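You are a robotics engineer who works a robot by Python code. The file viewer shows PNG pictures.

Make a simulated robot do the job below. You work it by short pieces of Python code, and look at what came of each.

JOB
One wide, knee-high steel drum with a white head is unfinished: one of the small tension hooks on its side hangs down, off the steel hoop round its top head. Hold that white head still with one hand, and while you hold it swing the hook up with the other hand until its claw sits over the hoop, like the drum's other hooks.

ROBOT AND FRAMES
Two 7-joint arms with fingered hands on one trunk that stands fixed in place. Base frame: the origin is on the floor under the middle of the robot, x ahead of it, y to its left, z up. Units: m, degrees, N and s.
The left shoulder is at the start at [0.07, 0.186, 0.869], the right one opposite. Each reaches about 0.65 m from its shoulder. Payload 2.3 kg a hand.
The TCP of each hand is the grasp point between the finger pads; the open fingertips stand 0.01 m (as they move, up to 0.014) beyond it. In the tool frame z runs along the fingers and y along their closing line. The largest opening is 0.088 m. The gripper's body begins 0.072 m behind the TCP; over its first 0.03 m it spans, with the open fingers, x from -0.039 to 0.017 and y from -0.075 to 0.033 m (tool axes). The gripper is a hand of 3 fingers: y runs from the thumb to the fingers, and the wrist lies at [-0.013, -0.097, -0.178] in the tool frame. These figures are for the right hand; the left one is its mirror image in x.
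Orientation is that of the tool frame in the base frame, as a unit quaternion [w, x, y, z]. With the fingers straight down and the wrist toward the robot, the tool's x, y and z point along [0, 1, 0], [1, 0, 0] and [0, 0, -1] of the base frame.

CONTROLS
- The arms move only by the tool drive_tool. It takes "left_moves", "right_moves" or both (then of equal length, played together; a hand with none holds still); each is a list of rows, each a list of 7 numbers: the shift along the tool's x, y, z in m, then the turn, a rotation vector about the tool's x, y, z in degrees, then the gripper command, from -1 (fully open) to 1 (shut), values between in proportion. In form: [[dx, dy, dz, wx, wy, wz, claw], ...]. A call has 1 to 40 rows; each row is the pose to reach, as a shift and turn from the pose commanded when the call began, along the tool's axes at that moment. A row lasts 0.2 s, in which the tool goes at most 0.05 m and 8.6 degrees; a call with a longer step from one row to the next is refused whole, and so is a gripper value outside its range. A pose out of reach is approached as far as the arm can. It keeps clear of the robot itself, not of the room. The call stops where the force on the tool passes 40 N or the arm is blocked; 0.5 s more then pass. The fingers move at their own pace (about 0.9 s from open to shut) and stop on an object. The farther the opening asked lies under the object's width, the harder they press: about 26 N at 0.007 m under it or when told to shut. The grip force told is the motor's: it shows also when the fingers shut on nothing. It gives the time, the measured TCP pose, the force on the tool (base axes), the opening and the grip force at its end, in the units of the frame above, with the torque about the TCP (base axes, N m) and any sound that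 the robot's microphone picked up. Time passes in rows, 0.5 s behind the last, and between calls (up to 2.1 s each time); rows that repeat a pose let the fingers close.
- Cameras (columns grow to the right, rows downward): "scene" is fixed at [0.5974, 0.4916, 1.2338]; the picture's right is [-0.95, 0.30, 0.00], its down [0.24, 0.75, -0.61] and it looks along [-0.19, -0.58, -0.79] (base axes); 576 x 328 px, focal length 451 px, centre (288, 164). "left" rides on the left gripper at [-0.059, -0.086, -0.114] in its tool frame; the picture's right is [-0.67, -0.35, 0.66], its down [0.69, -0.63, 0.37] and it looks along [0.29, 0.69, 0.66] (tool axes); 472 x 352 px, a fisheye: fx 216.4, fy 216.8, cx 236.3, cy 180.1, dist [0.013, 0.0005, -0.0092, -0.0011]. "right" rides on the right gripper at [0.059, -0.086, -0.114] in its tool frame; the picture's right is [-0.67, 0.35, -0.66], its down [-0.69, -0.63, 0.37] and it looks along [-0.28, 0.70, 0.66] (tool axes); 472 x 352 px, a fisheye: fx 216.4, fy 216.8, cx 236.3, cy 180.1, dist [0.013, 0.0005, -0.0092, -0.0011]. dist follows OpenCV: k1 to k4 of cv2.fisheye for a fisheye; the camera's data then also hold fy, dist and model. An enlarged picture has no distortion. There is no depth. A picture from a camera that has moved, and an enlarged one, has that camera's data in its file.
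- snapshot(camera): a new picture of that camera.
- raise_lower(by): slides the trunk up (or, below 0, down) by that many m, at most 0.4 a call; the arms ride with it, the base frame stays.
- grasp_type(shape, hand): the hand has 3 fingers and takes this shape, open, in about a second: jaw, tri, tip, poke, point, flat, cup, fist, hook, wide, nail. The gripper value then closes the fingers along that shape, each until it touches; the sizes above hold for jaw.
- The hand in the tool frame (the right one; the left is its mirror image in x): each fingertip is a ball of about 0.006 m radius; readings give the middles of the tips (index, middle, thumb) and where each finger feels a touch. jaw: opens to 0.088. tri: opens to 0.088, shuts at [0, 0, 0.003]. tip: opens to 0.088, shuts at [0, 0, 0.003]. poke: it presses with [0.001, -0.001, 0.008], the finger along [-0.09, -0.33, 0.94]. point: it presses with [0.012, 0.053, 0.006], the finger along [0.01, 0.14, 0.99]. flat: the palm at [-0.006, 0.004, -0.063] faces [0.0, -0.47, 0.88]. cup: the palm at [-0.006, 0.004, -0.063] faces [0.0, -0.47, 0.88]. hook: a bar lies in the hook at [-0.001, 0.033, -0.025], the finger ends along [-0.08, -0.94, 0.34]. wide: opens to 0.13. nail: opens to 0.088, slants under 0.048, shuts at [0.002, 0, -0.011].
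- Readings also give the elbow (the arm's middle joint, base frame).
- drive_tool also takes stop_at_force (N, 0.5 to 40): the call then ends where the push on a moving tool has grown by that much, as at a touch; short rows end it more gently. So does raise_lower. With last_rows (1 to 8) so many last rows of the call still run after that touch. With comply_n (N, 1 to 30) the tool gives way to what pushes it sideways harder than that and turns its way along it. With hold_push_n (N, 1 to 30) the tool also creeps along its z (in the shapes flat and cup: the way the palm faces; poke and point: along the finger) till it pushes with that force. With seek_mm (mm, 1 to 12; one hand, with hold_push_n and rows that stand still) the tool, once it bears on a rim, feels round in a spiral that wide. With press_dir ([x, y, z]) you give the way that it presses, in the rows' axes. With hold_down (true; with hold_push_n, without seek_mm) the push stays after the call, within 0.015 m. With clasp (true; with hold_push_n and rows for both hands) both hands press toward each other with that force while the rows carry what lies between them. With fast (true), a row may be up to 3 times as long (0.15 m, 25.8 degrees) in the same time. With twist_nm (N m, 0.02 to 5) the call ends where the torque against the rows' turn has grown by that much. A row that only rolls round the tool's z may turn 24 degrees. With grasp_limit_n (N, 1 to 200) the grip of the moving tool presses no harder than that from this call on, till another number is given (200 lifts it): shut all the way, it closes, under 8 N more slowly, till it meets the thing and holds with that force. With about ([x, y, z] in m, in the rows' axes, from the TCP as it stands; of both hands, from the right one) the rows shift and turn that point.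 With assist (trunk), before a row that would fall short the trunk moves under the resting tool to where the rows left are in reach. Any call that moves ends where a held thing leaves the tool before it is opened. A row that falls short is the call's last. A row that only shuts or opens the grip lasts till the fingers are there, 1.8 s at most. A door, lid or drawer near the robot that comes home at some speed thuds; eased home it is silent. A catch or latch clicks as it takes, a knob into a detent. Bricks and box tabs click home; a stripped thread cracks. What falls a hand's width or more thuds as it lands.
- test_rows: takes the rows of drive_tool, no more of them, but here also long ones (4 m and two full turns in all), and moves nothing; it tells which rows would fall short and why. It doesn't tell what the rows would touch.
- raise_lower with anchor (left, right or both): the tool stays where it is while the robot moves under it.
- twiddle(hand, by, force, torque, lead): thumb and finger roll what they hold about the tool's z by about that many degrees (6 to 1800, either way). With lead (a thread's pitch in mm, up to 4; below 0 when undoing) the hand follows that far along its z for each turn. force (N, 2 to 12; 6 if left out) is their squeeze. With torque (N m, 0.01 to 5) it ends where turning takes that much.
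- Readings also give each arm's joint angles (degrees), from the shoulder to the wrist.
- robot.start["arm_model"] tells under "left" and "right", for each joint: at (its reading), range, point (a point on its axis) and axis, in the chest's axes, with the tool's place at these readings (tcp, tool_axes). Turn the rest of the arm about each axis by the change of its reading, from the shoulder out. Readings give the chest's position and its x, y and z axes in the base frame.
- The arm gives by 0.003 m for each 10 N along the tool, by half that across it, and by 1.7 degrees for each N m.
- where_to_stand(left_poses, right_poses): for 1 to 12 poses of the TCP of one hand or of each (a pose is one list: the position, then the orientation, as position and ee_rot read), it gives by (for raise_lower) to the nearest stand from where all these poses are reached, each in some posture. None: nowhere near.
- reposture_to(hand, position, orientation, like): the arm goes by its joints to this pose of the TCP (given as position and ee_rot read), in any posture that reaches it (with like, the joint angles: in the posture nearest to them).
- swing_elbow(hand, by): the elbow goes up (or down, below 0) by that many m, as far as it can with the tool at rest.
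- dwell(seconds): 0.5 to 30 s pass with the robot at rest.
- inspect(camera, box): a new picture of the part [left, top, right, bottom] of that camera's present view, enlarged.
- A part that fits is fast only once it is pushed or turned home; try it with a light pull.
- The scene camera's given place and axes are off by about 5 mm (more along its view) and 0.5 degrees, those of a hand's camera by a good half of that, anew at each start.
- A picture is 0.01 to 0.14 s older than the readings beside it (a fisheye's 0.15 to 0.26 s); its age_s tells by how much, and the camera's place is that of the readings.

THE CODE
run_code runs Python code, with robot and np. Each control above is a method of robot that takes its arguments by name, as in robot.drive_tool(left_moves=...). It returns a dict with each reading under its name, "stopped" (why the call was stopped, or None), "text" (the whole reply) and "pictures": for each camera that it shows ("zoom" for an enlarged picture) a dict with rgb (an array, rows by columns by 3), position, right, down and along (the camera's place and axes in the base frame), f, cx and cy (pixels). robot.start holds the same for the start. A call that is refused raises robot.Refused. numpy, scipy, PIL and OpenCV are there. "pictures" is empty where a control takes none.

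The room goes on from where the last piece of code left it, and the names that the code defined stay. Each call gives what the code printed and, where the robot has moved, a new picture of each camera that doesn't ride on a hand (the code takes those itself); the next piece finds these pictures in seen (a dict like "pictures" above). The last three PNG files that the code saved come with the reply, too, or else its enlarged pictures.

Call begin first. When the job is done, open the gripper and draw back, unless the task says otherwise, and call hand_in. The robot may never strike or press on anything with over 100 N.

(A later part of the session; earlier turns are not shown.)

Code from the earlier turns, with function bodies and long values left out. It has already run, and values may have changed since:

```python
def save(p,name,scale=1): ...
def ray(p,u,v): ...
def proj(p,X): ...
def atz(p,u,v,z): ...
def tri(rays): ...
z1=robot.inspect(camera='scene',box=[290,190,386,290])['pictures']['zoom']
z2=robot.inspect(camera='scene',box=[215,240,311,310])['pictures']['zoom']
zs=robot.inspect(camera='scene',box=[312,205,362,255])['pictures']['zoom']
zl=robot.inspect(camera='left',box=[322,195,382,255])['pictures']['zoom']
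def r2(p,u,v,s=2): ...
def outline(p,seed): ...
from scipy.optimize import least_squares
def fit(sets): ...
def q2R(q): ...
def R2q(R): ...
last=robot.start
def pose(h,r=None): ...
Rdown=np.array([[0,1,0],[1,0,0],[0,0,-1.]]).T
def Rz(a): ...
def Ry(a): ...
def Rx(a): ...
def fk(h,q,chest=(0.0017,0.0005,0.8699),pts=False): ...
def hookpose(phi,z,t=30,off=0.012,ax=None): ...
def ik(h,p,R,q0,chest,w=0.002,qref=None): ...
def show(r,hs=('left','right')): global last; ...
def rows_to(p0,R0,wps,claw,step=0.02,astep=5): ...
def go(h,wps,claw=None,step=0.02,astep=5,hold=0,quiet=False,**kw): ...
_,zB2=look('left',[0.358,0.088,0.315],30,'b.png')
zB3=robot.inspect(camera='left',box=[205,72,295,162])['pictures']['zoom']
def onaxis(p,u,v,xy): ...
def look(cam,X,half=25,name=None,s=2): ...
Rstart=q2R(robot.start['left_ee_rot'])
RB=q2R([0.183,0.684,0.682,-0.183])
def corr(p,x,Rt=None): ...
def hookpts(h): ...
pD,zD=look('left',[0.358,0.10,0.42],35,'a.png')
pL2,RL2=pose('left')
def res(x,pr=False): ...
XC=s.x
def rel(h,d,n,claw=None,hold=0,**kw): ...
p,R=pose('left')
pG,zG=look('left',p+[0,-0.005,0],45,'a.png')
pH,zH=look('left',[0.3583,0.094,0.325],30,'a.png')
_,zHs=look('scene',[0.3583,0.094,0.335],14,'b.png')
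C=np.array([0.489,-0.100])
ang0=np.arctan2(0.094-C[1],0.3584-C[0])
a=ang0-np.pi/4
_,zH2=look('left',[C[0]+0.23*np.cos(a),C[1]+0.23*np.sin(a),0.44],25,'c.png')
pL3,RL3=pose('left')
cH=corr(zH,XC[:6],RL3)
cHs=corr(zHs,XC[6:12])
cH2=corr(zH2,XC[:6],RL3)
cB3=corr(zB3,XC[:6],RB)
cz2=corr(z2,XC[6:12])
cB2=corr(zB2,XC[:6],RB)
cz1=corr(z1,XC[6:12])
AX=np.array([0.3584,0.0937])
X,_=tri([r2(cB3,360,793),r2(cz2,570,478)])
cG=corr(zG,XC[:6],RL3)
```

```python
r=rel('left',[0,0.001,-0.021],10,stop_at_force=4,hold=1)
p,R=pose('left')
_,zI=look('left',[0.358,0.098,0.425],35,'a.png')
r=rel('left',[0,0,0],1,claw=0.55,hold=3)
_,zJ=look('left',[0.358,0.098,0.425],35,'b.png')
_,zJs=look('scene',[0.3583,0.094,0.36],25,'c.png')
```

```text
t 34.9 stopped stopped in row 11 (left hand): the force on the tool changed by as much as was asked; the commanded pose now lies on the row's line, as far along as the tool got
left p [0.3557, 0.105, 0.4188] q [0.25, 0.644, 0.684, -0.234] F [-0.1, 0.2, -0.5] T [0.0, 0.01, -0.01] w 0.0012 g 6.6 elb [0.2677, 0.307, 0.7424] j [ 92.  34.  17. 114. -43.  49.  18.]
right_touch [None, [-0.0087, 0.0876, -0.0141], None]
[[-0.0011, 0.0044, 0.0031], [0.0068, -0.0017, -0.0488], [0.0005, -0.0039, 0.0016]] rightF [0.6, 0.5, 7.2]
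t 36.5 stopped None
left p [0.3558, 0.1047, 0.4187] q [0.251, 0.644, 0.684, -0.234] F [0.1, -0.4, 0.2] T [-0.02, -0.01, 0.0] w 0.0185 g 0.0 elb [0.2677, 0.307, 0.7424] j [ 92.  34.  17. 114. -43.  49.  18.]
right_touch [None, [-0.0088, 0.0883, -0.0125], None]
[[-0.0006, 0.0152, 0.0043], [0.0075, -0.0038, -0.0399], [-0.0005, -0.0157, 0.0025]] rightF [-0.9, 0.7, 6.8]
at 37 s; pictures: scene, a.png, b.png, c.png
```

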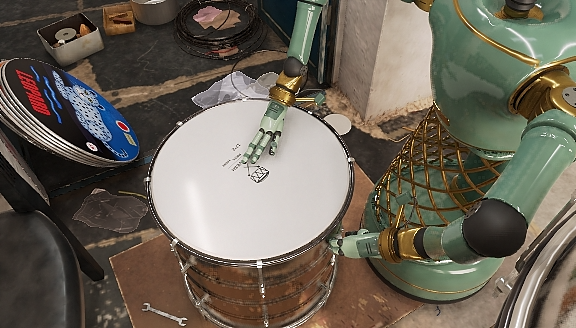

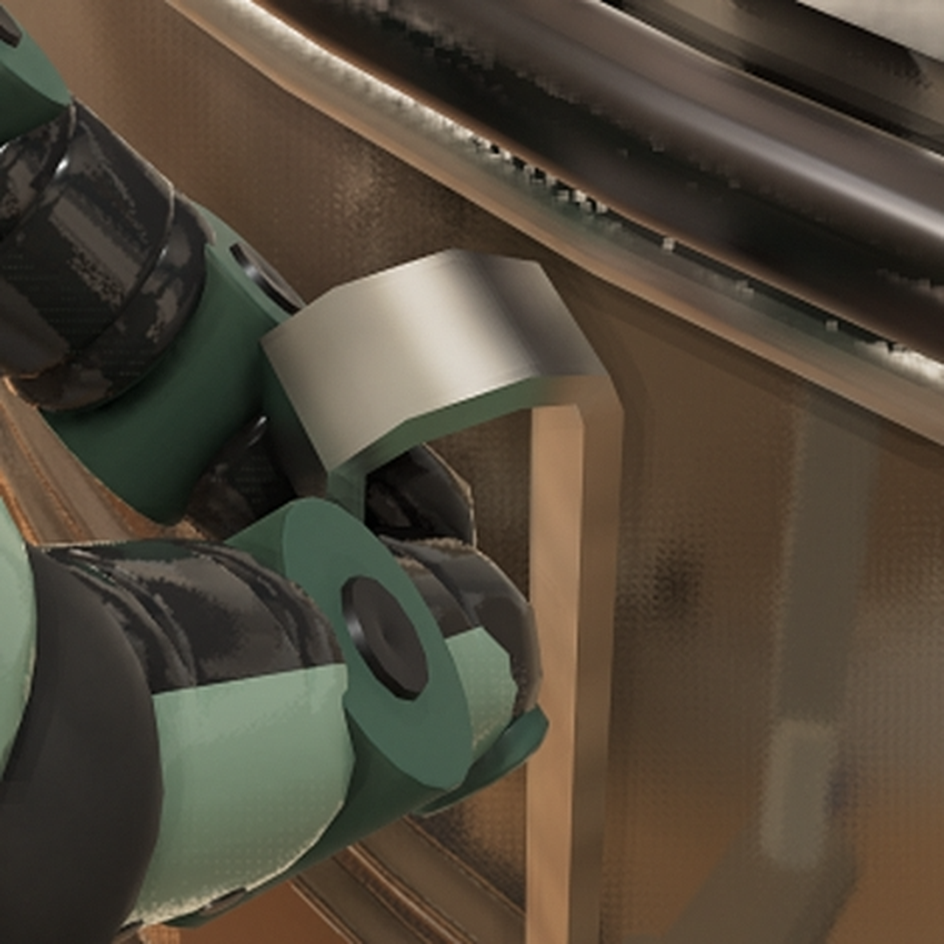

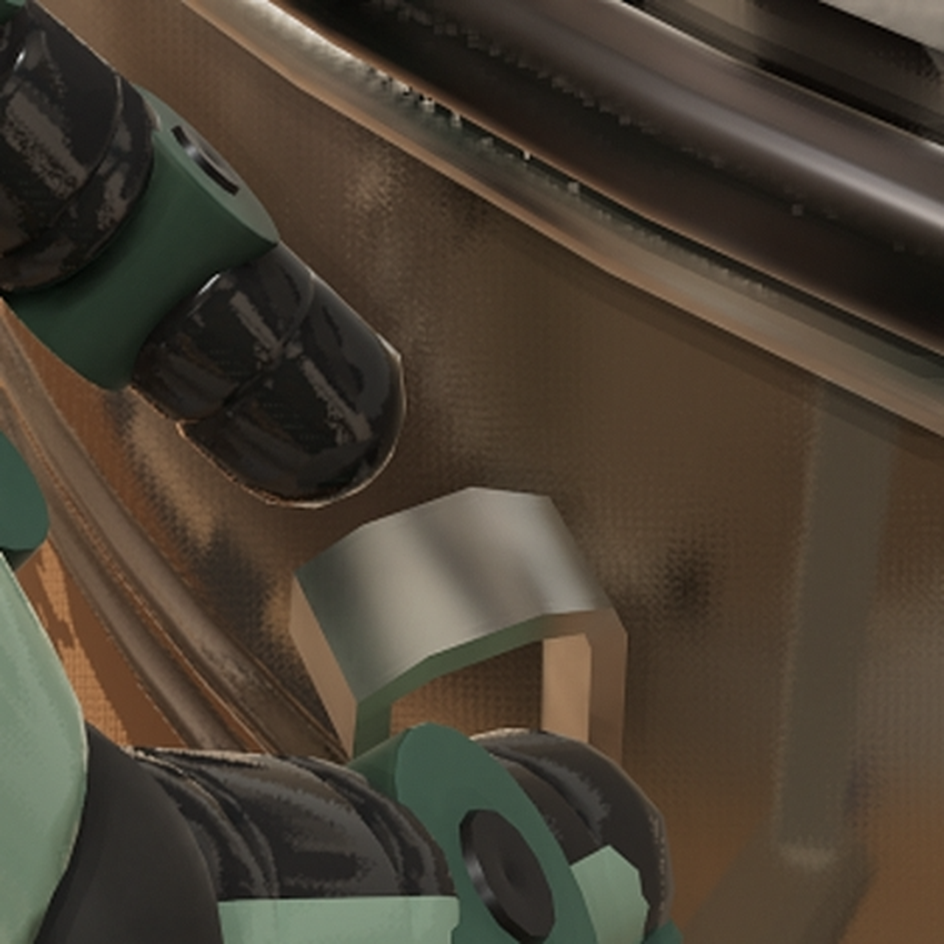

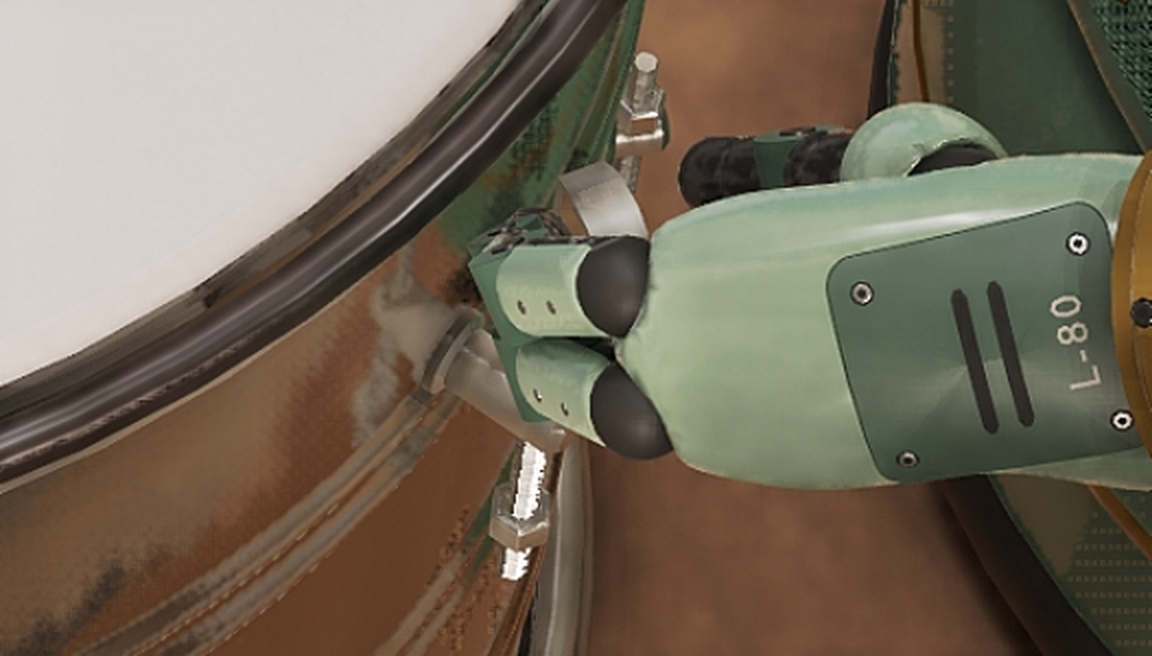

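```python
AX=np.array([0.3584,0.0937])
def hp(phi,zb,t=30,off=0.009):
    B,R=hookpose(phi,zb,t,off,AX)
    return B-R[:,2]*0.003,R
def balls(r=None):
    r=r or last; p,R=pose('left',r); T=np.array(r['left_fingertips']); return p+R@T[0],p+R@T[2]
p,R=pose('left')
r=go('left',[(p-R[:,2]*0.02,R),hp(94,0.47,30,0.02),hp(94,0.465)],step=0.01,astep=3)
r=go('left',[hp(94,0.465)],claw=0.8,hold=2)
p0,R0_=pose('left')
rows=rows_to(p0,R0_,[hp(f,0.465) for f in np.arange(89,-17,-5)],0.8,astep=8)
print(robot.test_rows(left_moves=rows)['text'])
for f0 in (94,64,34):
    r=go('left',[hp(f,0.465) for f in np.arange(f0-5,f0-31,-5)],astep=3,stop_at_force=4)
    print('want',hp(f0-30,0.465)[0],balls())
    if r['stopped'] or r['left_elbow'][1]>0.345: break
```

```text
t 38.5 stopped None
left p [0.3584, 0.1026, 0.4694] q [0.191, 0.658, 0.707, -0.177] F [0.2, -0.3, 0.7] T [-0.02, -0.02, 0.04] w 0.0185 g 0.0 elb [0.2745, 0.2763, 0.8089] j [111.  25.  12. 129. -21.  50.   8.]
right_touch [None, [-0.009, 0.0878, -0.0123], None]
t 39.6 stopped None
left p [0.3595, 0.1048, 0.4682] q [0.187, 0.66, 0.706, -0.176] F [0.4, 0.6, -0.4] T [0.0, 0.04, 0.04] w 0.0101 g 0.0 elb [0.2772, 0.2781, 0.8092] j [111.  25.  12. 128. -21.  50.   8.]
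right_touch [None, [-0.009, 0.0881, -0.0128], None]
every row is in reach
left fingertips at the last pose, as now bent (base frame): [[0.364, 0.089, 0.466], [0.395, 0.087, 0.499], [0.369, 0.099, 0.465]]
t 43.2 stopped None
left p [0.3624, 0.1014, 0.4655] q [0.138, 0.819, 0.513, -0.216] F [0.5, -0.9, -1.3] T [-0.03, 0.02, 0.01] w 0.0108 g 0.1 elb [0.2394, 0.3374, 0.783] j [105.  44.  27. 110. -76.   9.  25.]
right_touch [None, [-0.0091, 0.0879, -0.0121], None]
want [0.363  0.1031 0.4676] (array([0.3703, 0.0948, 0.4635]), array([0.3526, 0.1052, 0.4635]))
t 46.8 stopped None
left p [0.3665, 0.103, 0.4692] q [0.076, 0.923, 0.281, -0.251] F [0.3, -0.2, 0.4] T [0.02, 0.0, 0.0] w 0.0108 g 0.1 elb [0.289, 0.2419, 0.7989] j [ 107.   14.    4.   84. -126.   49.   77.]
right_touch [None, [-0.0094, 0.0884, -0.0129], None]
want [0.3671 0.0996 0.4676] (array([0.37  , 0.0933, 0.4672]), array([0.3599, 0.1112, 0.4673]))
t 49.6 stopped None
left p [0.3688, 0.0938, 0.4663] q [0.008, 0.966, 0.036, -0.257] F [-0.2, 0.4, 0.5] T [0.01, 0.03, 0.03] w 0.0108 g 0.1 elb [0.3003, 0.1918, 0.7536] j [  96.    2.    0.   53. -141.   75.   81.]
right_touch [None, [-0.0085, 0.0873, -0.0135], None]
want [0.3689 0.0944 0.4676] (array([0.3671, 0.0837, 0.4642]), array([0.3672, 0.1042, 0.4644]))
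at 50 s; pictures: scene
```

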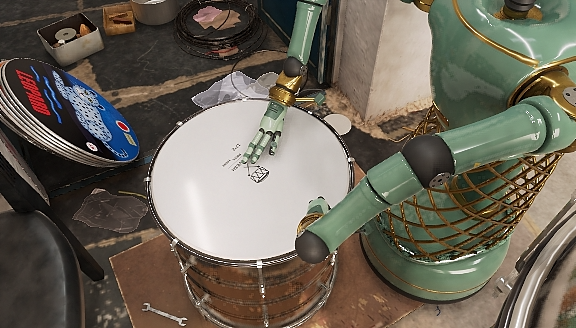

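```python
def touches(r=None):
    r=r or last; p,R=pose('left',r)
    return [None if t is None else p+R@np.array(t) for t in r.get('left_touch',[None]*3)]
r=rel('left',[0,0,-0.008],4,stop_at_force=3)
r=rel('left',[0,0,-0.014],20,stop_at_force=1.8)
print(balls(),touches())
p,R=pose('left')
pK,zK=look('left',p,50,'a.png')
_,zKr=look('right',p,20,'b.png')
```

```text
t 50.9 stopped None
left p [0.3691, 0.0931, 0.4588] q [0.008, 0.966, 0.036, -0.257] F [-0.2, -0.6, -0.1] T [0.03, -0.02, 0.02] w 0.0108 g 0.1 elb [0.3016, 0.193, 0.7451] j [  93.    2.    0.   50. -140.   75.   81.]
right_touch [None, [-0.0089, 0.0884, -0.0128], None]
[[-0.0011, 0.01, 0.003], [0.0067, -0.0023, -0.0402], [0.0002, -0.0105, 0.0021]] rightF [-0.9, 1.1, 7.3]
t 53.3 stopped stopped in row 10 (left hand): the force on the tool changed by as much as was asked; the commanded pose now lies on the row's line, as far along as the tool got
left p [0.3692, 0.0939, 0.4529] q [0.008, 0.966, 0.036, -0.257] F [-1.9, 0.1, 2.5] T [-0.05, -0.01, -0.03] w 0.009 g 0.1 elb [0.3012, 0.1923, 0.7388] j [  92.    2.   -0.   49. -140.   75.   81.]
left_touch [[0.0042, 0.0131, 0.0049], None, None]
right_touch [None, [-0.0091, 0.0885, -0.0126], None]
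[[-0.0011, 0.0093, 0.0027], [0.0067, -0.0023, -0.0402], [0.0002, -0.0105, 0.0021]] rightF [0.2, 0.0, 7.3]
(array([0.3676, 0.0845, 0.4511]), array([0.3676, 0.1043, 0.451 ])) [array([0.3714, 0.0809, 0.4465]), None, None]
at 53 s; pictures: scene, a.png, b.png
```

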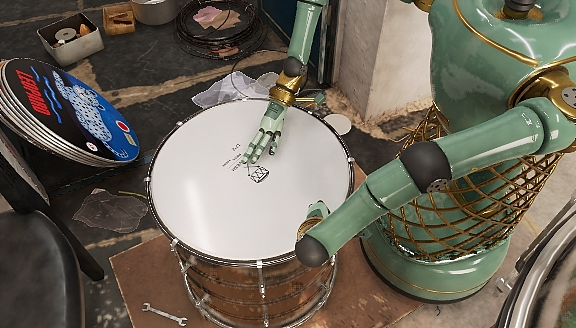

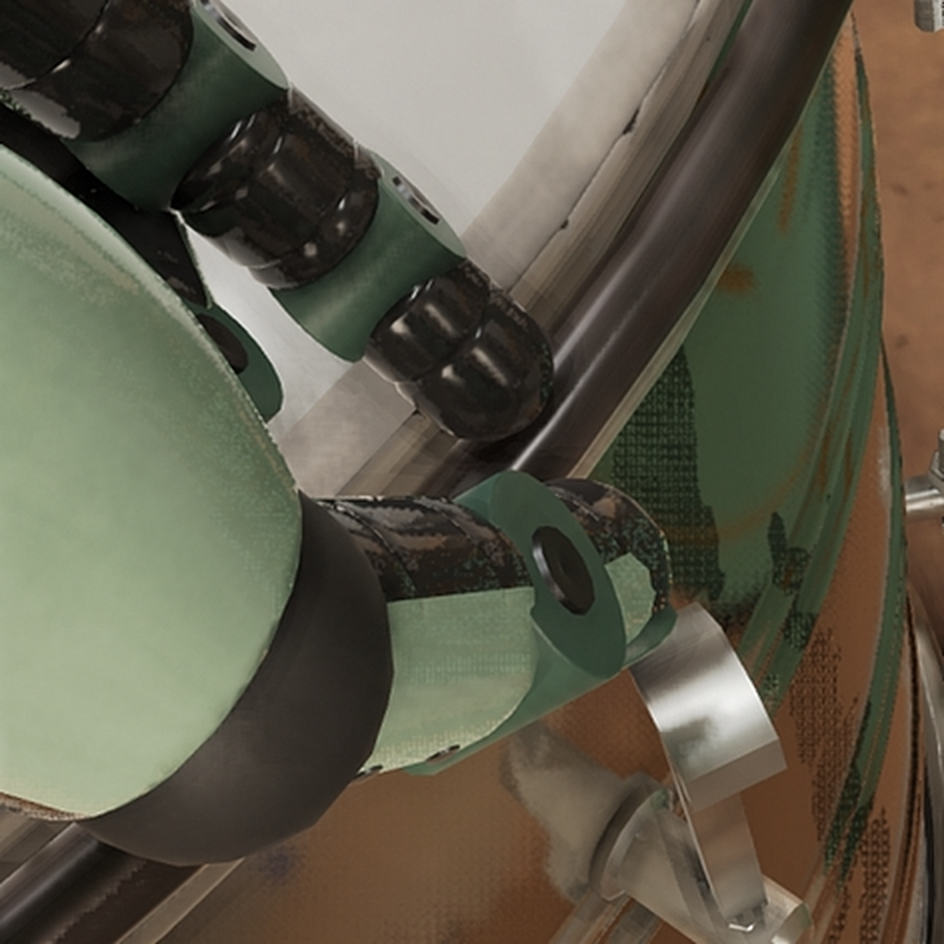

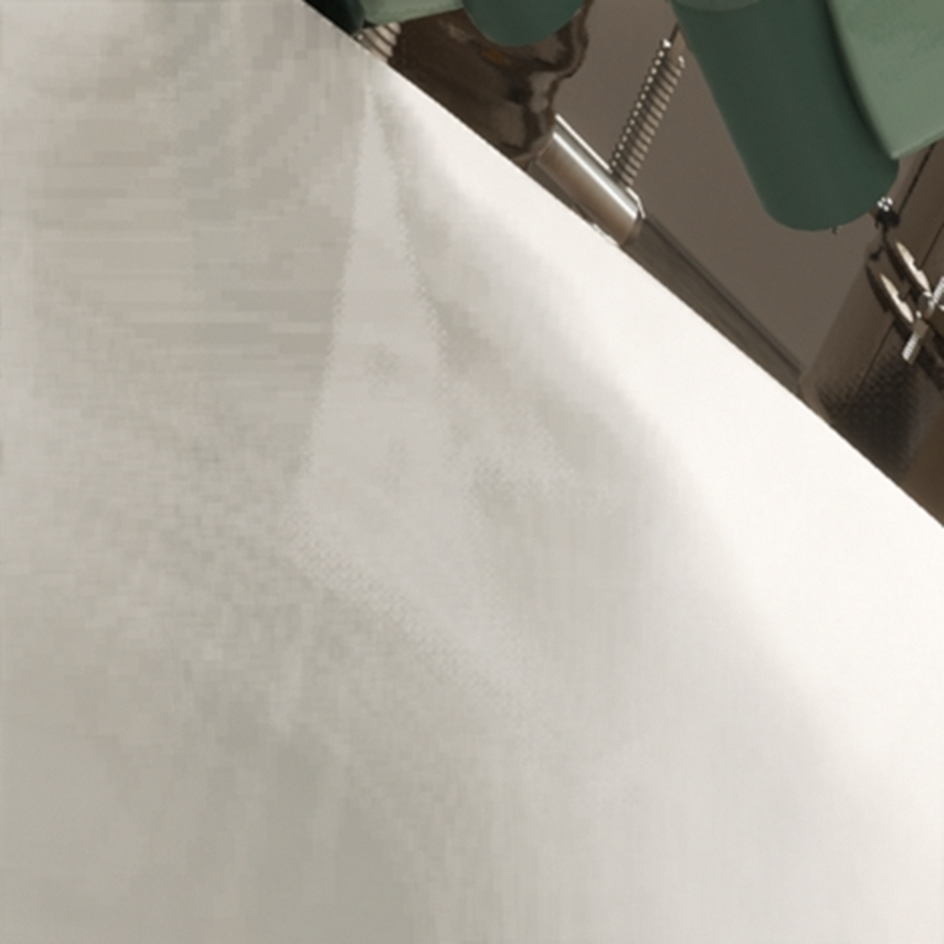

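```python
r=rel('left',[0,0,0.018],4)
for f0 in (4,49):
    r=go('left',[hp(f,0.47) for f in np.arange(f0+5,f0+46,5)],astep=5)
def sp(phi,zb,t=50):
    B,R=hookpose(phi+90,zb,t,0,AX)
    return B-R[:,2]*0.003,R
ch=last['chest position']
for t in (40,50,60):
    q=np.array(last['left_joint angles'])
    for phi,z in [(4,0.42),(38,0.42),(38,0.357),(38,0.387),(15,0.387),(-12,0.387)]:
        p,R=sp(phi,z,t); q,e=ik('left',p,R,q,ch); P=fk('left',q,ch,True)[2]
        print(t,phi,z,np.round(q),round(e,3),P[3],P[5])
    p0,R0_=pose('left')
    rows=rows_to(p0,R0_,[sp(38,0.42,t),sp(38,0.357,t),sp(38,0.387,t),sp(15,0.387,t),sp(-12,0.387,t)],0.8,step=0.03,astep=8)
    print(len(rows),robot.test_rows(left_moves=rows)['text'])
```

```text
t 54.4 stopped None
left p [0.3687, 0.093, 0.4715] q [0.007, 0.966, 0.037, -0.257] F [0.1, -0.3, 0.7] T [0.01, 0.02, 0.01] w 0.0091 g 0.2 elb [0.2982, 0.1903, 0.757] j [  96.    1.   -1.   54. -140.   75.   81.]
right_touch [None, [-0.0088, 0.0874, -0.0134], None]
[[-0.0002, 0.0105, 0.0033], [0.0067, -0.0023, -0.0402], [-0.0008, -0.0108, 0.0017]] rightF [-0.4, -0.5, 7.5]
t 56.7 stopped None
left p [0.3651, 0.1024, 0.4734] q [0.107, 0.88, 0.397, -0.238] F [-0.6, -0.6, 0.4] T [0.02, -0.01, 0.01] w 0.0091 g 0.0 elb [0.2755, 0.2626, 0.816] j [ 113.   20.    5.   98. -111.   37.   68.]
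right_touch [None, [-0.0087, 0.088, -0.0134], None]
t 59.1 stopped None
left p [0.3591, 0.1034, 0.4729] q [0.191, 0.658, 0.706, -0.177] F [0.7, 0.8, -0.1] T [0.01, -0.02, -0.01] w 0.0091 g 0.1 elb [0.2765, 0.2675, 0.8171] j [113.  22.   9. 130. -23.  52.  13.]
right_touch [None, [-0.0091, 0.0876, -0.0129], None]
40 4 0.42 [ 94.  26.  13. 114. -40.  54.  23.] 0.0 [0.2784 0.2817 0.7496] [0.2529 0.2126 0.5503]
40 38 0.42 [ 82.  19.  29. 122.  -2.  86.  19.] 0.0 [0.2845 0.2511 0.708 ] [0.2045 0.1332 0.5503]
40 38 0.357 [ 70.  15.  28. 104.  -6.  81.  23.] 0.0 [0.2724 0.2355 0.6608] [0.2045 0.1332 0.4873]
40 38 0.387 [ 76.  17.  28. 113.  -5.  84.  21.] 0.0 [0.2796 0.243  0.683 ] [0.2045 0.1332 0.5173]
40 15 0.387 [ 84.  20.  15. 110. -28.  66.  24.] 0.0 [0.2833 0.2577 0.7122] [0.2322 0.1903 0.5173]
40 -12 0.387 [ 89.  15.   3.  96. -62.  53.  45.] 0.0 [0.2898 0.2457 0.7296] [0.2898 0.2371 0.5172]
16 every row is in reach
left fingertips at the last pose, as now bent (base frame): [[0.367, 0.092, 0.385], [0.361, 0.128, 0.414], [0.346, 0.097, 0.387]]
50 4 0.42 [ 89.  28.  12. 108. -55.  58.  38.] 0.0 [0.273  0.2896 0.7302] [0.2515 0.2332 0.5264]
50 38 0.42 [ 76.  23.  28. 119. -17.  89.  25.] 0.0 [0.2727 0.2659 0.6848] [0.1917 0.1496 0.5264]
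50 38 0.357 [ 63.  18.  28.  99. -19.  84.  31.] 0.0 [0.2578 0.2473 0.6402] [0.1917 0.1496 0.4634]
50 38 0.387 [ 69.  21.  28. 109. -18.  87.  28.] 0.0 [0.2664 0.2563 0.6613] [0.1917 0.1496 0.4934]
50 15 0.387 [ 78.  22.  13. 104. -41.  69.  37.] 0.0 [0.2752 0.266  0.6927] [0.2268 0.2103 0.4934]
50 -12 0.387 [ 82.  15.  -1.  86. -71.  63.  61.] 0.0 [0.2859 0.2439 0.7053] [0.2941 0.2573 0.4934]
16 every row is in reach
left fingertips at the last pose, as now bent (base frame): [[0.367, 0.092, 0.385], [0.362, 0.132, 0.408], [0.346, 0.097, 0.387]]
60 4 0.42 [ 83.  26.   9.  99. -64.  67.  53.] 0.0 [0.272  0.2832 0.708 ] [0.2503 0.2495 0.4993]
60 38 0.42 [ 70.  23.  26. 113. -28.  93.  34.] 0.0 [0.2637 0.2676 0.6648] [0.1817 0.1624 0.4993]
60 38 0.357 [ 57.  18.  27.  91. -29.  87.  41.] 0.0 [0.2444 0.2471 0.6208] [0.1817 0.1624 0.4363]
60 38 0.387 [ 63.  21.  26. 102. -28.  90.  37.] 0.0 [0.2553 0.2572 0.6417] [0.1817 0.1624 0.4663]
60 15 0.387 [ 72.  21.  11.  95. -49.  76.  50.] 0.0 [0.2682 0.2629 0.6705] [0.2226 0.226  0.4663]
60 -12 0.387 [ 74.  14.  -4.  74. -74.  73.  74.] 0.0 [0.2771 0.2419 0.6755] [0.2975 0.2732 0.4663]
17 every row is in reach
left fingertips at the last pose, as now bent (base frame): [[0.367, 0.092, 0.385], [0.363, 0.135, 0.401], [0.346, 0.097, 0.387]]
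at 59 s; pictures: scene
```

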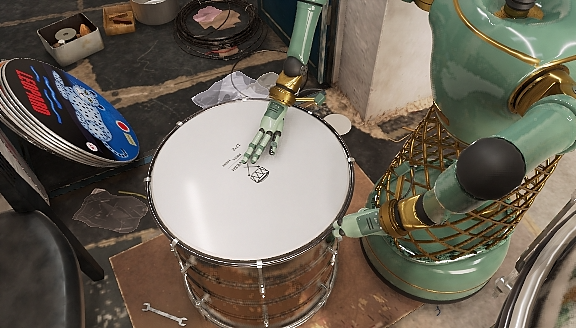

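```python
def dv(a): return np.array([np.cos(np.radians(a)),np.sin(np.radians(a)),0.])
A3=np.array([AX[0],AX[1],0.])
Rs=sp(36,0.4,47)[1]
tipI=np.array([-0.0005,0.0155,0.0038])
def ipose(phi,lat=0.0105,off=0.011,z=0.415,R=None):
    R=Rs if R is None else R
    B=A3+off*dv(phi)+lat*dv(phi+90)+[0,0,z]
    return B-R@tipI,R
p,R=ipose(94,0.022)
r=go('left',[(p+np.array([-0.005,0.015,0.05]),R)],claw=0.55,step=0.01,astep=3)
r=go('left',[(p,R)],step=0.004,stop_at_force=3,hold=1)
print(p,balls(),last['left_fingertips'])
pM,zM=look('left',[0.358,0.098,0.41],45,'a.png'); save(pM,'b.png',2)
```

```text
t 61.7 stopped None
left p [0.3159, 0.1125, 0.4673] q [0.354, 0.417, 0.818, -0.179] F [-0.1, -0.5, -0.3] T [-0.01, 0.02, 0.01] w 0.0194 g 0.0 elb [0.272, 0.2844, 0.7131] j [ 83.  28.  22. 139. -19.  98.  19.]
right_touch [None, [-0.0098, 0.0882, -0.0133], None]
t 64.9 stopped None
left p [0.3216, 0.0961, 0.4167] q [0.354, 0.417, 0.817, -0.184] F [0.5, 0.2, 0.6] T [0.0, -0.01, -0.02] w 0.0194 g 0.2 elb [0.2685, 0.2641, 0.6705] j [ 72.  22.  25. 124. -18.  95.  22.]
right_touch [None, [-0.0092, 0.0882, -0.0142], None]
[0.3213 0.0966 0.4172] (array([0.3364, 0.1031, 0.4145]), array([0.3094, 0.0857, 0.415 ])) [[-0.0004, 0.0161, 0.0036], [0.0067, -0.0023, -0.0402], [0.0004, -0.016, 0.0022]]
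at 65 s; pictures: scene, a.png, b.png
```

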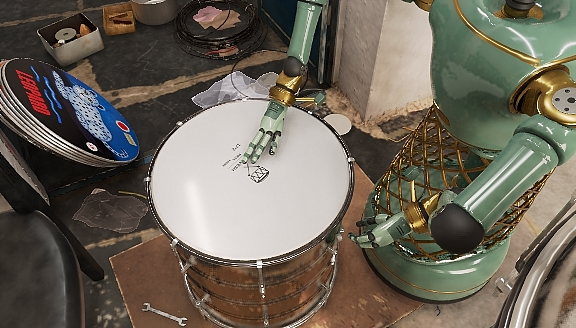

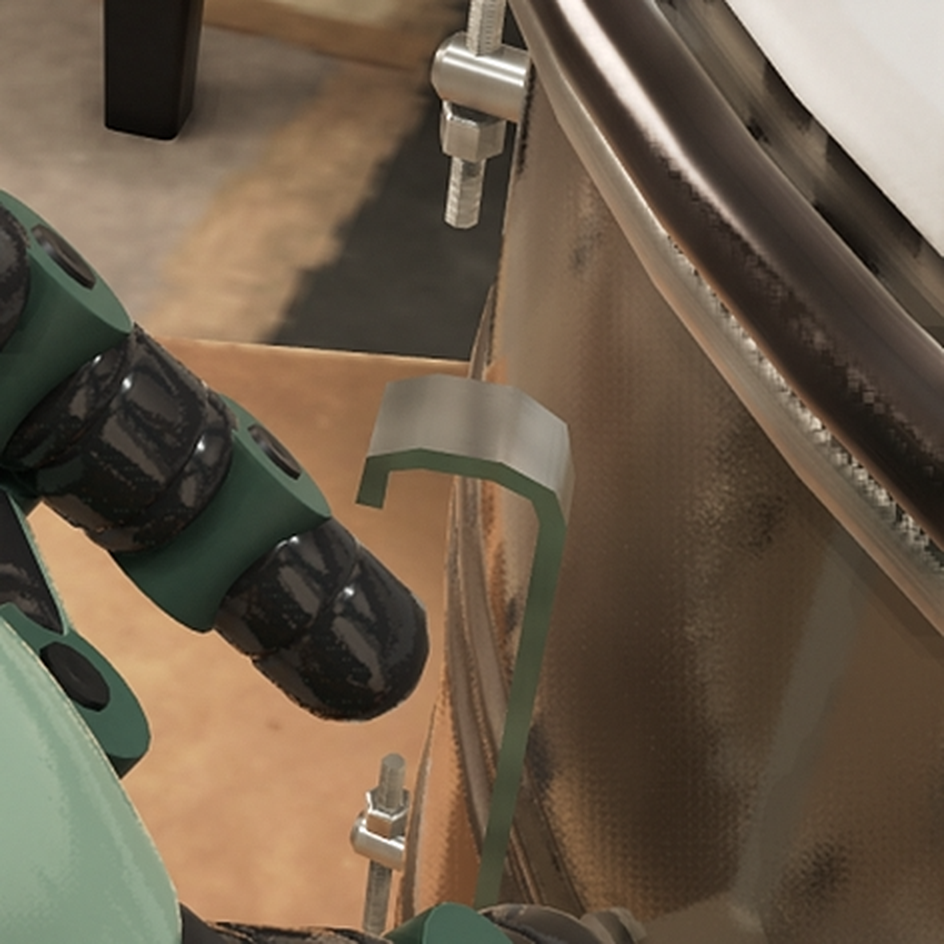

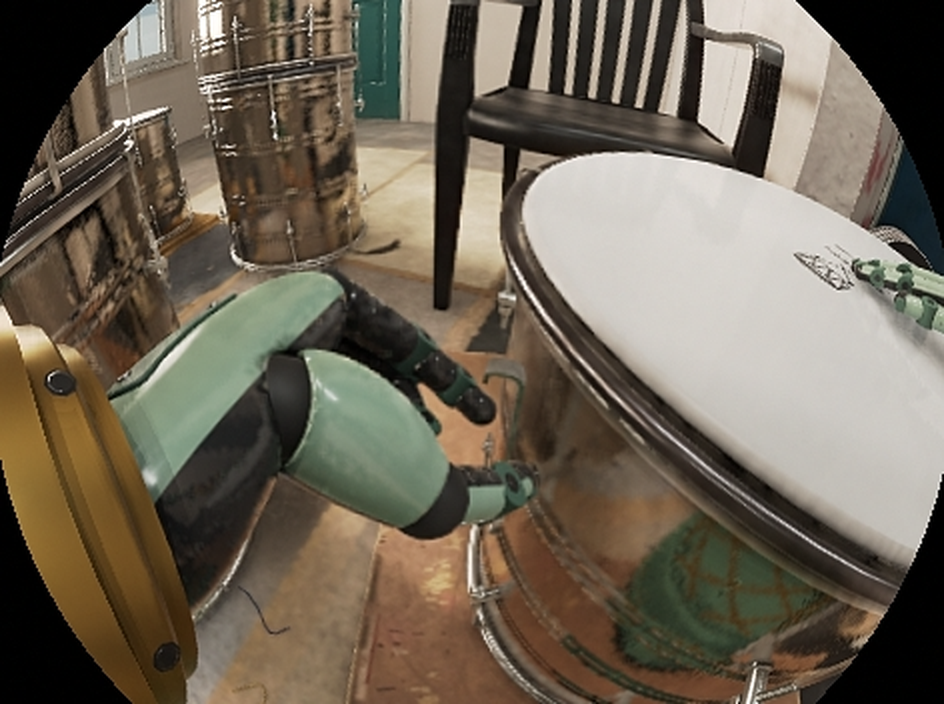

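```python
pLM,RLM=pose('left'); cM=corr(zM,XC[:6],RLM)
u=dv(94); n=dv(184); prof=[]
for uv in [(566,520),(556,490),(497,461),(420,449),(365,457),(357,503),(383,507),(388,470),(538,512),(500,900),(478,900)]:
    o,d=r2(cM,*uv); P0=A3+n*0.0042; X=o+d*((P0-o)@n)/(d@n); prof.append(((X-A3)@u,X[2]))
print(np.array(prof))
r=go('left',[ipose(94,0.0115)]+[ipose(f) for f in np.arange(89,58,-5)],step=0.002,stop_at_force=3,hold=1)
print(balls(),touches())
pN,zN=look('left',[0.362,0.098,0.412],40,'a.png')
_,zNs=look('scene',[0.3583,0.094,0.40],20,'b.png')
```

```text
[[-0.0025  0.4109]
 [-0.0014  0.414 ]
 [ 0.0035  0.4161]
 [ 0.0096  0.4161]
 [ 0.0139  0.4143]
 [ 0.0143  0.409 ]
 [ 0.0121  0.4091]
 [ 0.012   0.4132]
 [-0.0002  0.4113]
 [-0.0022  0.3597]
 [-0.0001  0.359 ]]
t 68.3 stopped None
left p [0.3404, 0.1026, 0.4157] q [0.358, 0.413, 0.818, -0.181] F [0.0, 0.3, 0.5] T [-0.03, -0.04, 0.0] w 0.0199 g 0.0 elb [0.2718, 0.2698, 0.6793] j [ 75.  24.  25. 122. -18.  91.  23.]
left_touch [[-0.0035, 0.0168, 0.0077], None, None]
right_touch [None, [-0.0092, 0.0884, -0.013], None]
(array([0.3551, 0.1098, 0.4135]), array([0.3283, 0.092 , 0.4139])) [array([0.3587, 0.1061, 0.413 ]), None, None]
at 68 s; pictures: scene, a.png, b.png
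```

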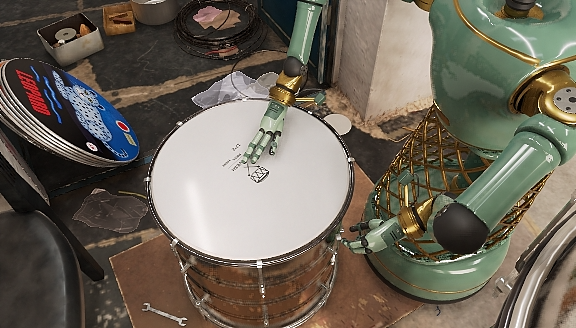

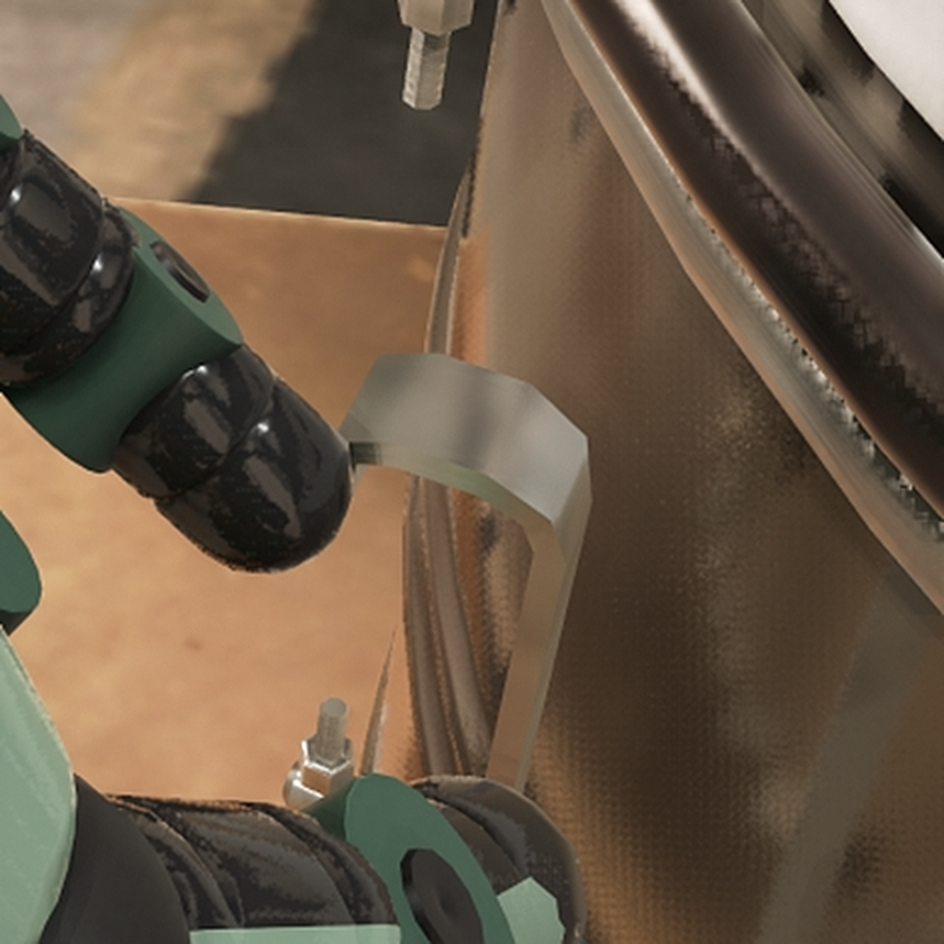

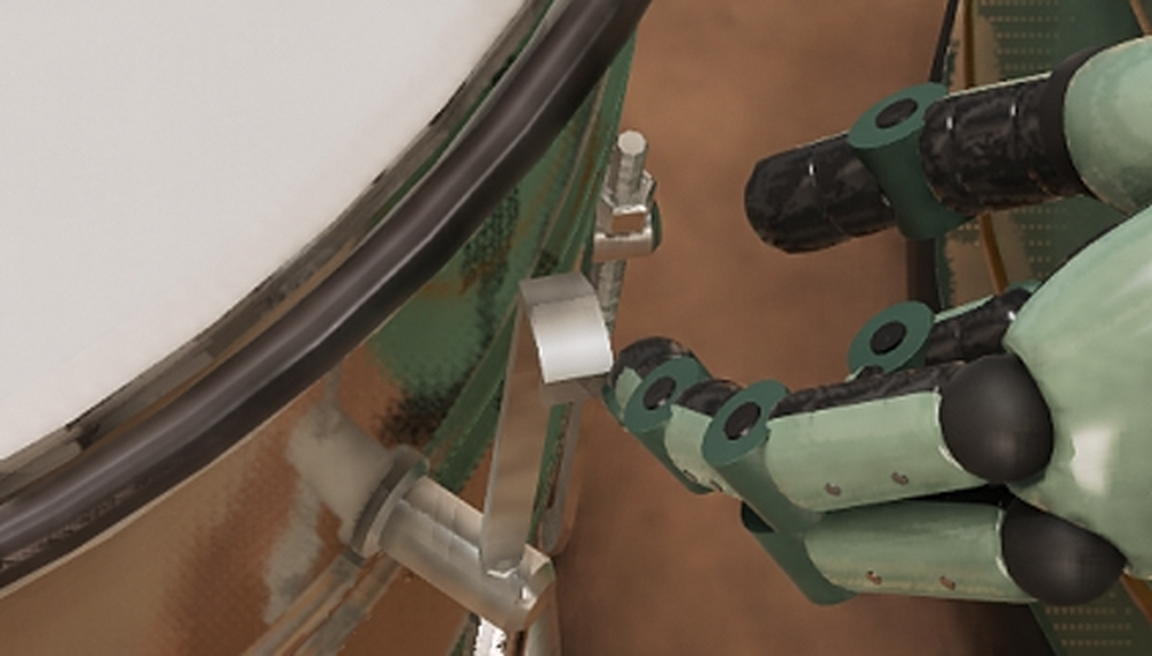

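```python
pLN,RLN=pose('left'); cN=corr(zN,XC[:6],RLN); cNs=corr(zNs,XC[6:12])
Q={}
for k,(a,b) in {'bf':((587,437),(520,283)),'bn':((556,522),(580,272)),'ff':((383,355),(546,383)),'fn':((340,438),(612,372))}.items():
    Q[k],e=tri([r2(cN,*a),r2(cNs,*b)]); print(k,Q[k],e[0])
d=(Q['ff']+Q['fn']-Q['bf']-Q['bn'])/2; print(np.degrees(np.arctan2(d[1],d[0])),np.linalg.norm(d),(Q['bf']+Q['bn'])/2)
def sphi(z,bf,bn,ff,fn,zz=0.415):
    c=corr(z,XC[6:12]); P=[]
    for uv in (bf,bn,ff,fn):
        o,d=r2(c,*uv); P.append(o+d*(zz-o[2])/d[2])
    d=(P[2]+P[3]-P[0]-P[1])/2; return np.degrees(np.arctan2(d[1],d[0])),np.linalg.norm(d),(P[0]+P[1])/2
print(sphi(zNs,(520,283),(580,272),(546,383),(612,372)),sphi(zs,(560,388),(606,371),(598,462),(648,445)))
print(balls(), proj(cNs,balls()[0])*2+.5, proj(cNs,balls()[1])*2+.5, proj(cN,balls()[0])*2+.5)
```

```text
bf [0.3629 0.092  0.4166] 0.0007158881048268325
bn [0.3551 0.0927 0.4163] 0.0006991512793422585
ff [0.3653 0.1066 0.4176] 0.0006621188458817961
fn [0.3569 0.1076 0.4175] 0.0006693027123386456
81.73011740242576 0.014906229258038283 [0.359  0.0924 0.4164]
(np.float64(82.79052663368199), np.float64(0.014271314946700446), array([0.3584, 0.0924, 0.415 ])) (np.float64(94.41817447335873), np.float64(0.014032027522305913), array([0.3582, 0.0925, 0.415 ]))
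(array([0.3551, 0.1098, 0.4135]), array([0.3283, 0.092 , 0.4139])) [625.3321 394.1888] [769.2293 214.4091] [287.7037 493.4436]
at 68 s; pictures: none, as the robot has not moved
```

```python
A3=np.array([0.3612,0.0918,0.])
r=go('left',[ipose(82,0.014,0.015),ipose(82,0.013,0.010)]+[ipose(f,0.010,0.010) for f in np.arange(80,54,-5)],step=0.002,stop_at_force=3,hold=1)
print(balls(),touches(),ipose(55,0.010,0.010)[0])
pN,zN=look('left',[0.362,0.098,0.412],40,'a.png')
_,zNs=look('scene',[0.3583,0.094,0.40],20,'b.png')
```

```text
t 71.5 stopped None
left p [0.3431, 0.0985, 0.4199] q [0.356, 0.418, 0.816, -0.178] F [-0.5, 0.0, 0.8] T [-0.01, 0.01, -0.02] w 0.0191 g 0.1 elb [0.2722, 0.2655, 0.6871] j [ 76.  23.  26. 122. -17.  90.  22.]
right_touch [None, [-0.009, 0.0877, -0.0128], None]
(array([0.3572, 0.1056, 0.4173]), array([0.3309, 0.088 , 0.418 ])) [None, None, None] [0.3444 0.0991 0.4172]
at 72 s; pictures: scene, a.png, b.png
```

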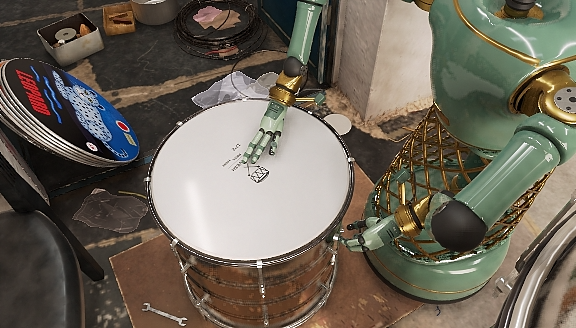

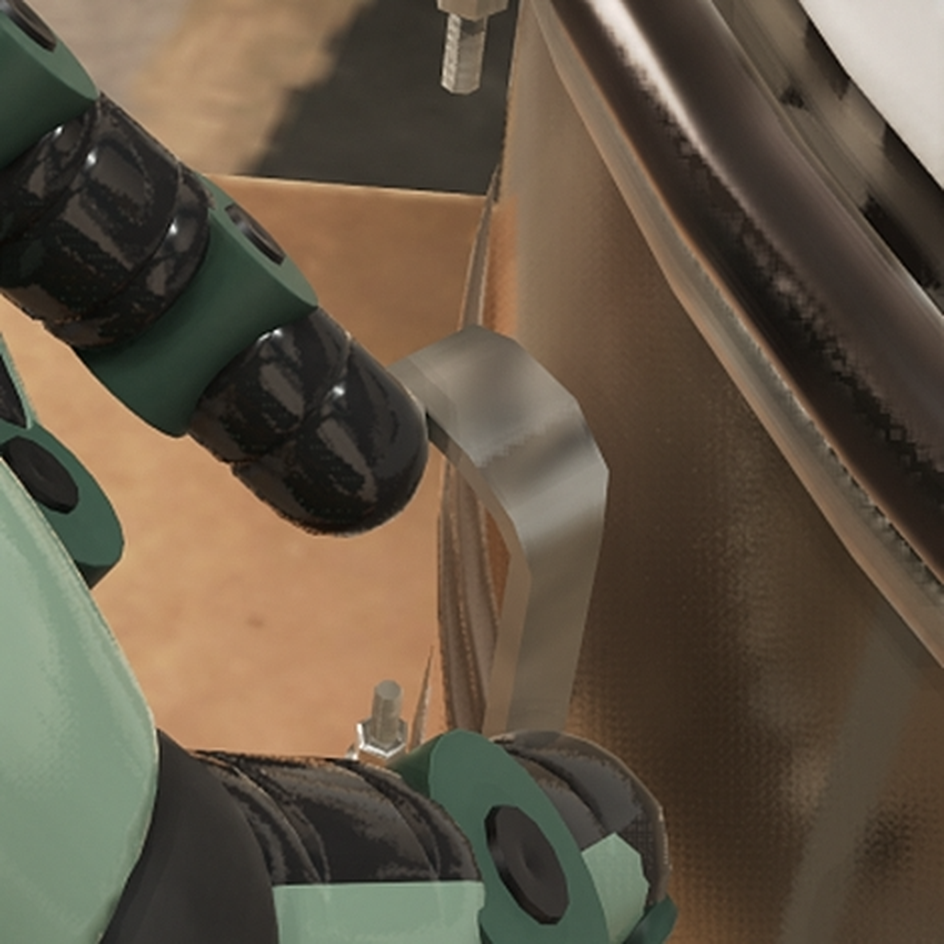

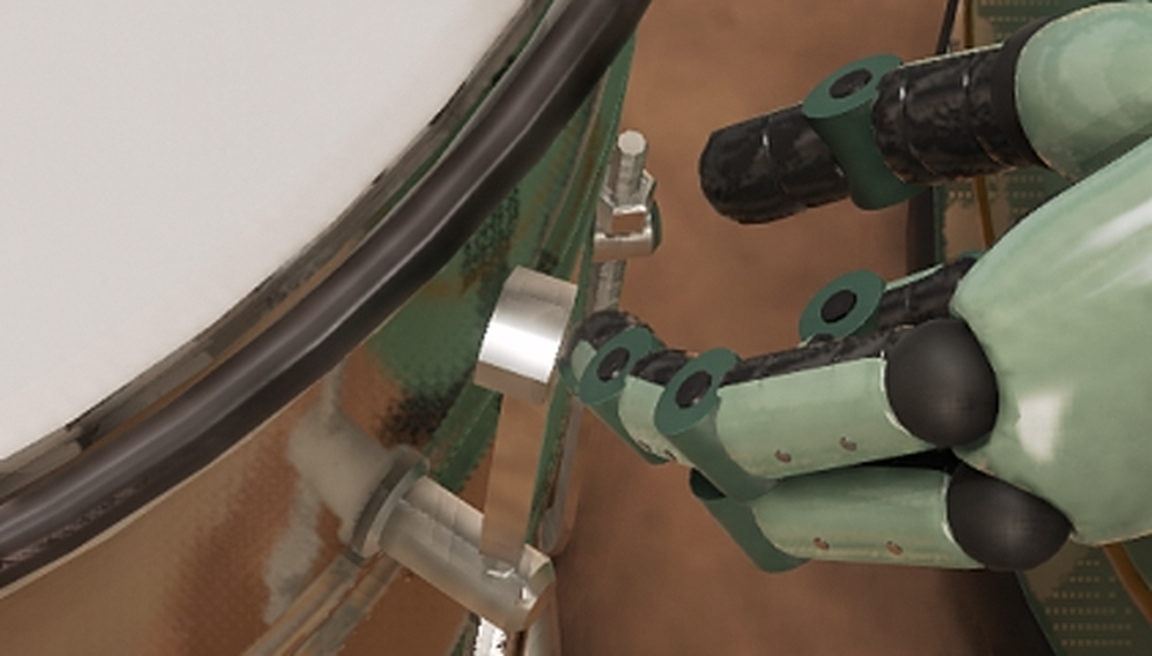

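```python
print(sphi(zNs,(521,267),(577,284),(480,360),(549,381)))
pLN,RLN=pose('left'); cN=corr(zN,XC[:6],RLN); cNs=corr(zNs,XC[6:12])
# hoop fit from silhouettes
sil=[(corr(zl,XC[:6],Rstart),[(0,130),(200,232),(400,305),(640,372),(800,410),(940,432)]),
     (corr(zD,XC[:6],RL2),[(560,3),(750,78),(940,158)]),
     (cN,[(655,0),(790,135),(940,290)]),
     (cNs,[(650,8),(440,272),(300,388),(150,485),(530,0),(370,235),(180,385),(0,490)])]
def ringdist(o,d,R,z,C=C):
    t=np.linspace(0.05,1.1,4000); P=o+t[:,None]*d
    rr=np.hypot(P[:,0]-C[0],P[:,1]-C[1]); m=np.hypot(P[:,0]-0.358,P[:,1]-0.094)<0.15
    return np.min(np.hypot(rr-R,P[:,2]-z)[m])
RS=[r2(c,*uv) for c,l in sil for uv in l]
s=least_squares(lambda x:[ringdist(o,d,x[0],x[1])-x[2] for o,d in RS],[0.225,0.437,0.005],loss='soft_l1',f_scale=0.0005,diff_step=1e-3); print(s.x,s.fun)
print(np.hypot(0.3588-C[0],0.0936-C[1]))
```

```text
(np.float64(50.81640378788134), np.float64(0.01430917447298134), array([0.3584, 0.0921, 0.415 ]))
[0.2205 0.4306 0.0054] [ 0.0003  0.0003 -0.     -0.0001  0.0003  0.0002 -0.0016 -0.0006 -0.0004
 -0.0018  0.0012  0.0028  0.0009 -0.0004 -0.0019 -0.0035  0.0015 -0.0012
  0.0002  0.0015]
0.23330880823492284
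at 72 s; pictures: none, as the robot has not moved
```

```python
def sp(phi,zb,t=48,out=0.0):
    R=Rz(phi)@Rx(-t)@Rdown
    B=A3+out*dv(phi+90)+[0,0,zb]
    return B-R[:,2]*0.003,R
p,R=pose('left')
r=go('left',[(p+0.012*dv(126),R),sp(40,0.39,48,0.024),sp(40,0.365,48,0.016)],step=0.004,astep=2,stop_at_force=3,hold=1)
print(balls())
pO,zO=look('left',[0.358,0.095,0.365],40,'a.png')
_,zOs=look('scene',[0.3583,0.094,0.38],20,'b.png')
```

```text
t 75.8 stopped None
left p [0.3495, 0.1062, 0.3647] q [0.367, 0.388, 0.828, -0.173] F [0.6, -0.1, 1.2] T [0.02, -0.01, -0.04] w 0.0191 g 0.1 elb [0.2606, 0.2534, 0.646] j [ 65.  20.  28. 104. -17.  86.  29.]
right_touch [None, [-0.0083, 0.0884, -0.0129], None]
(array([0.3631, 0.1142, 0.362 ]), array([0.3381, 0.0949, 0.363 ]))
at 76 s; pictures: scene, a.png, b.png
```

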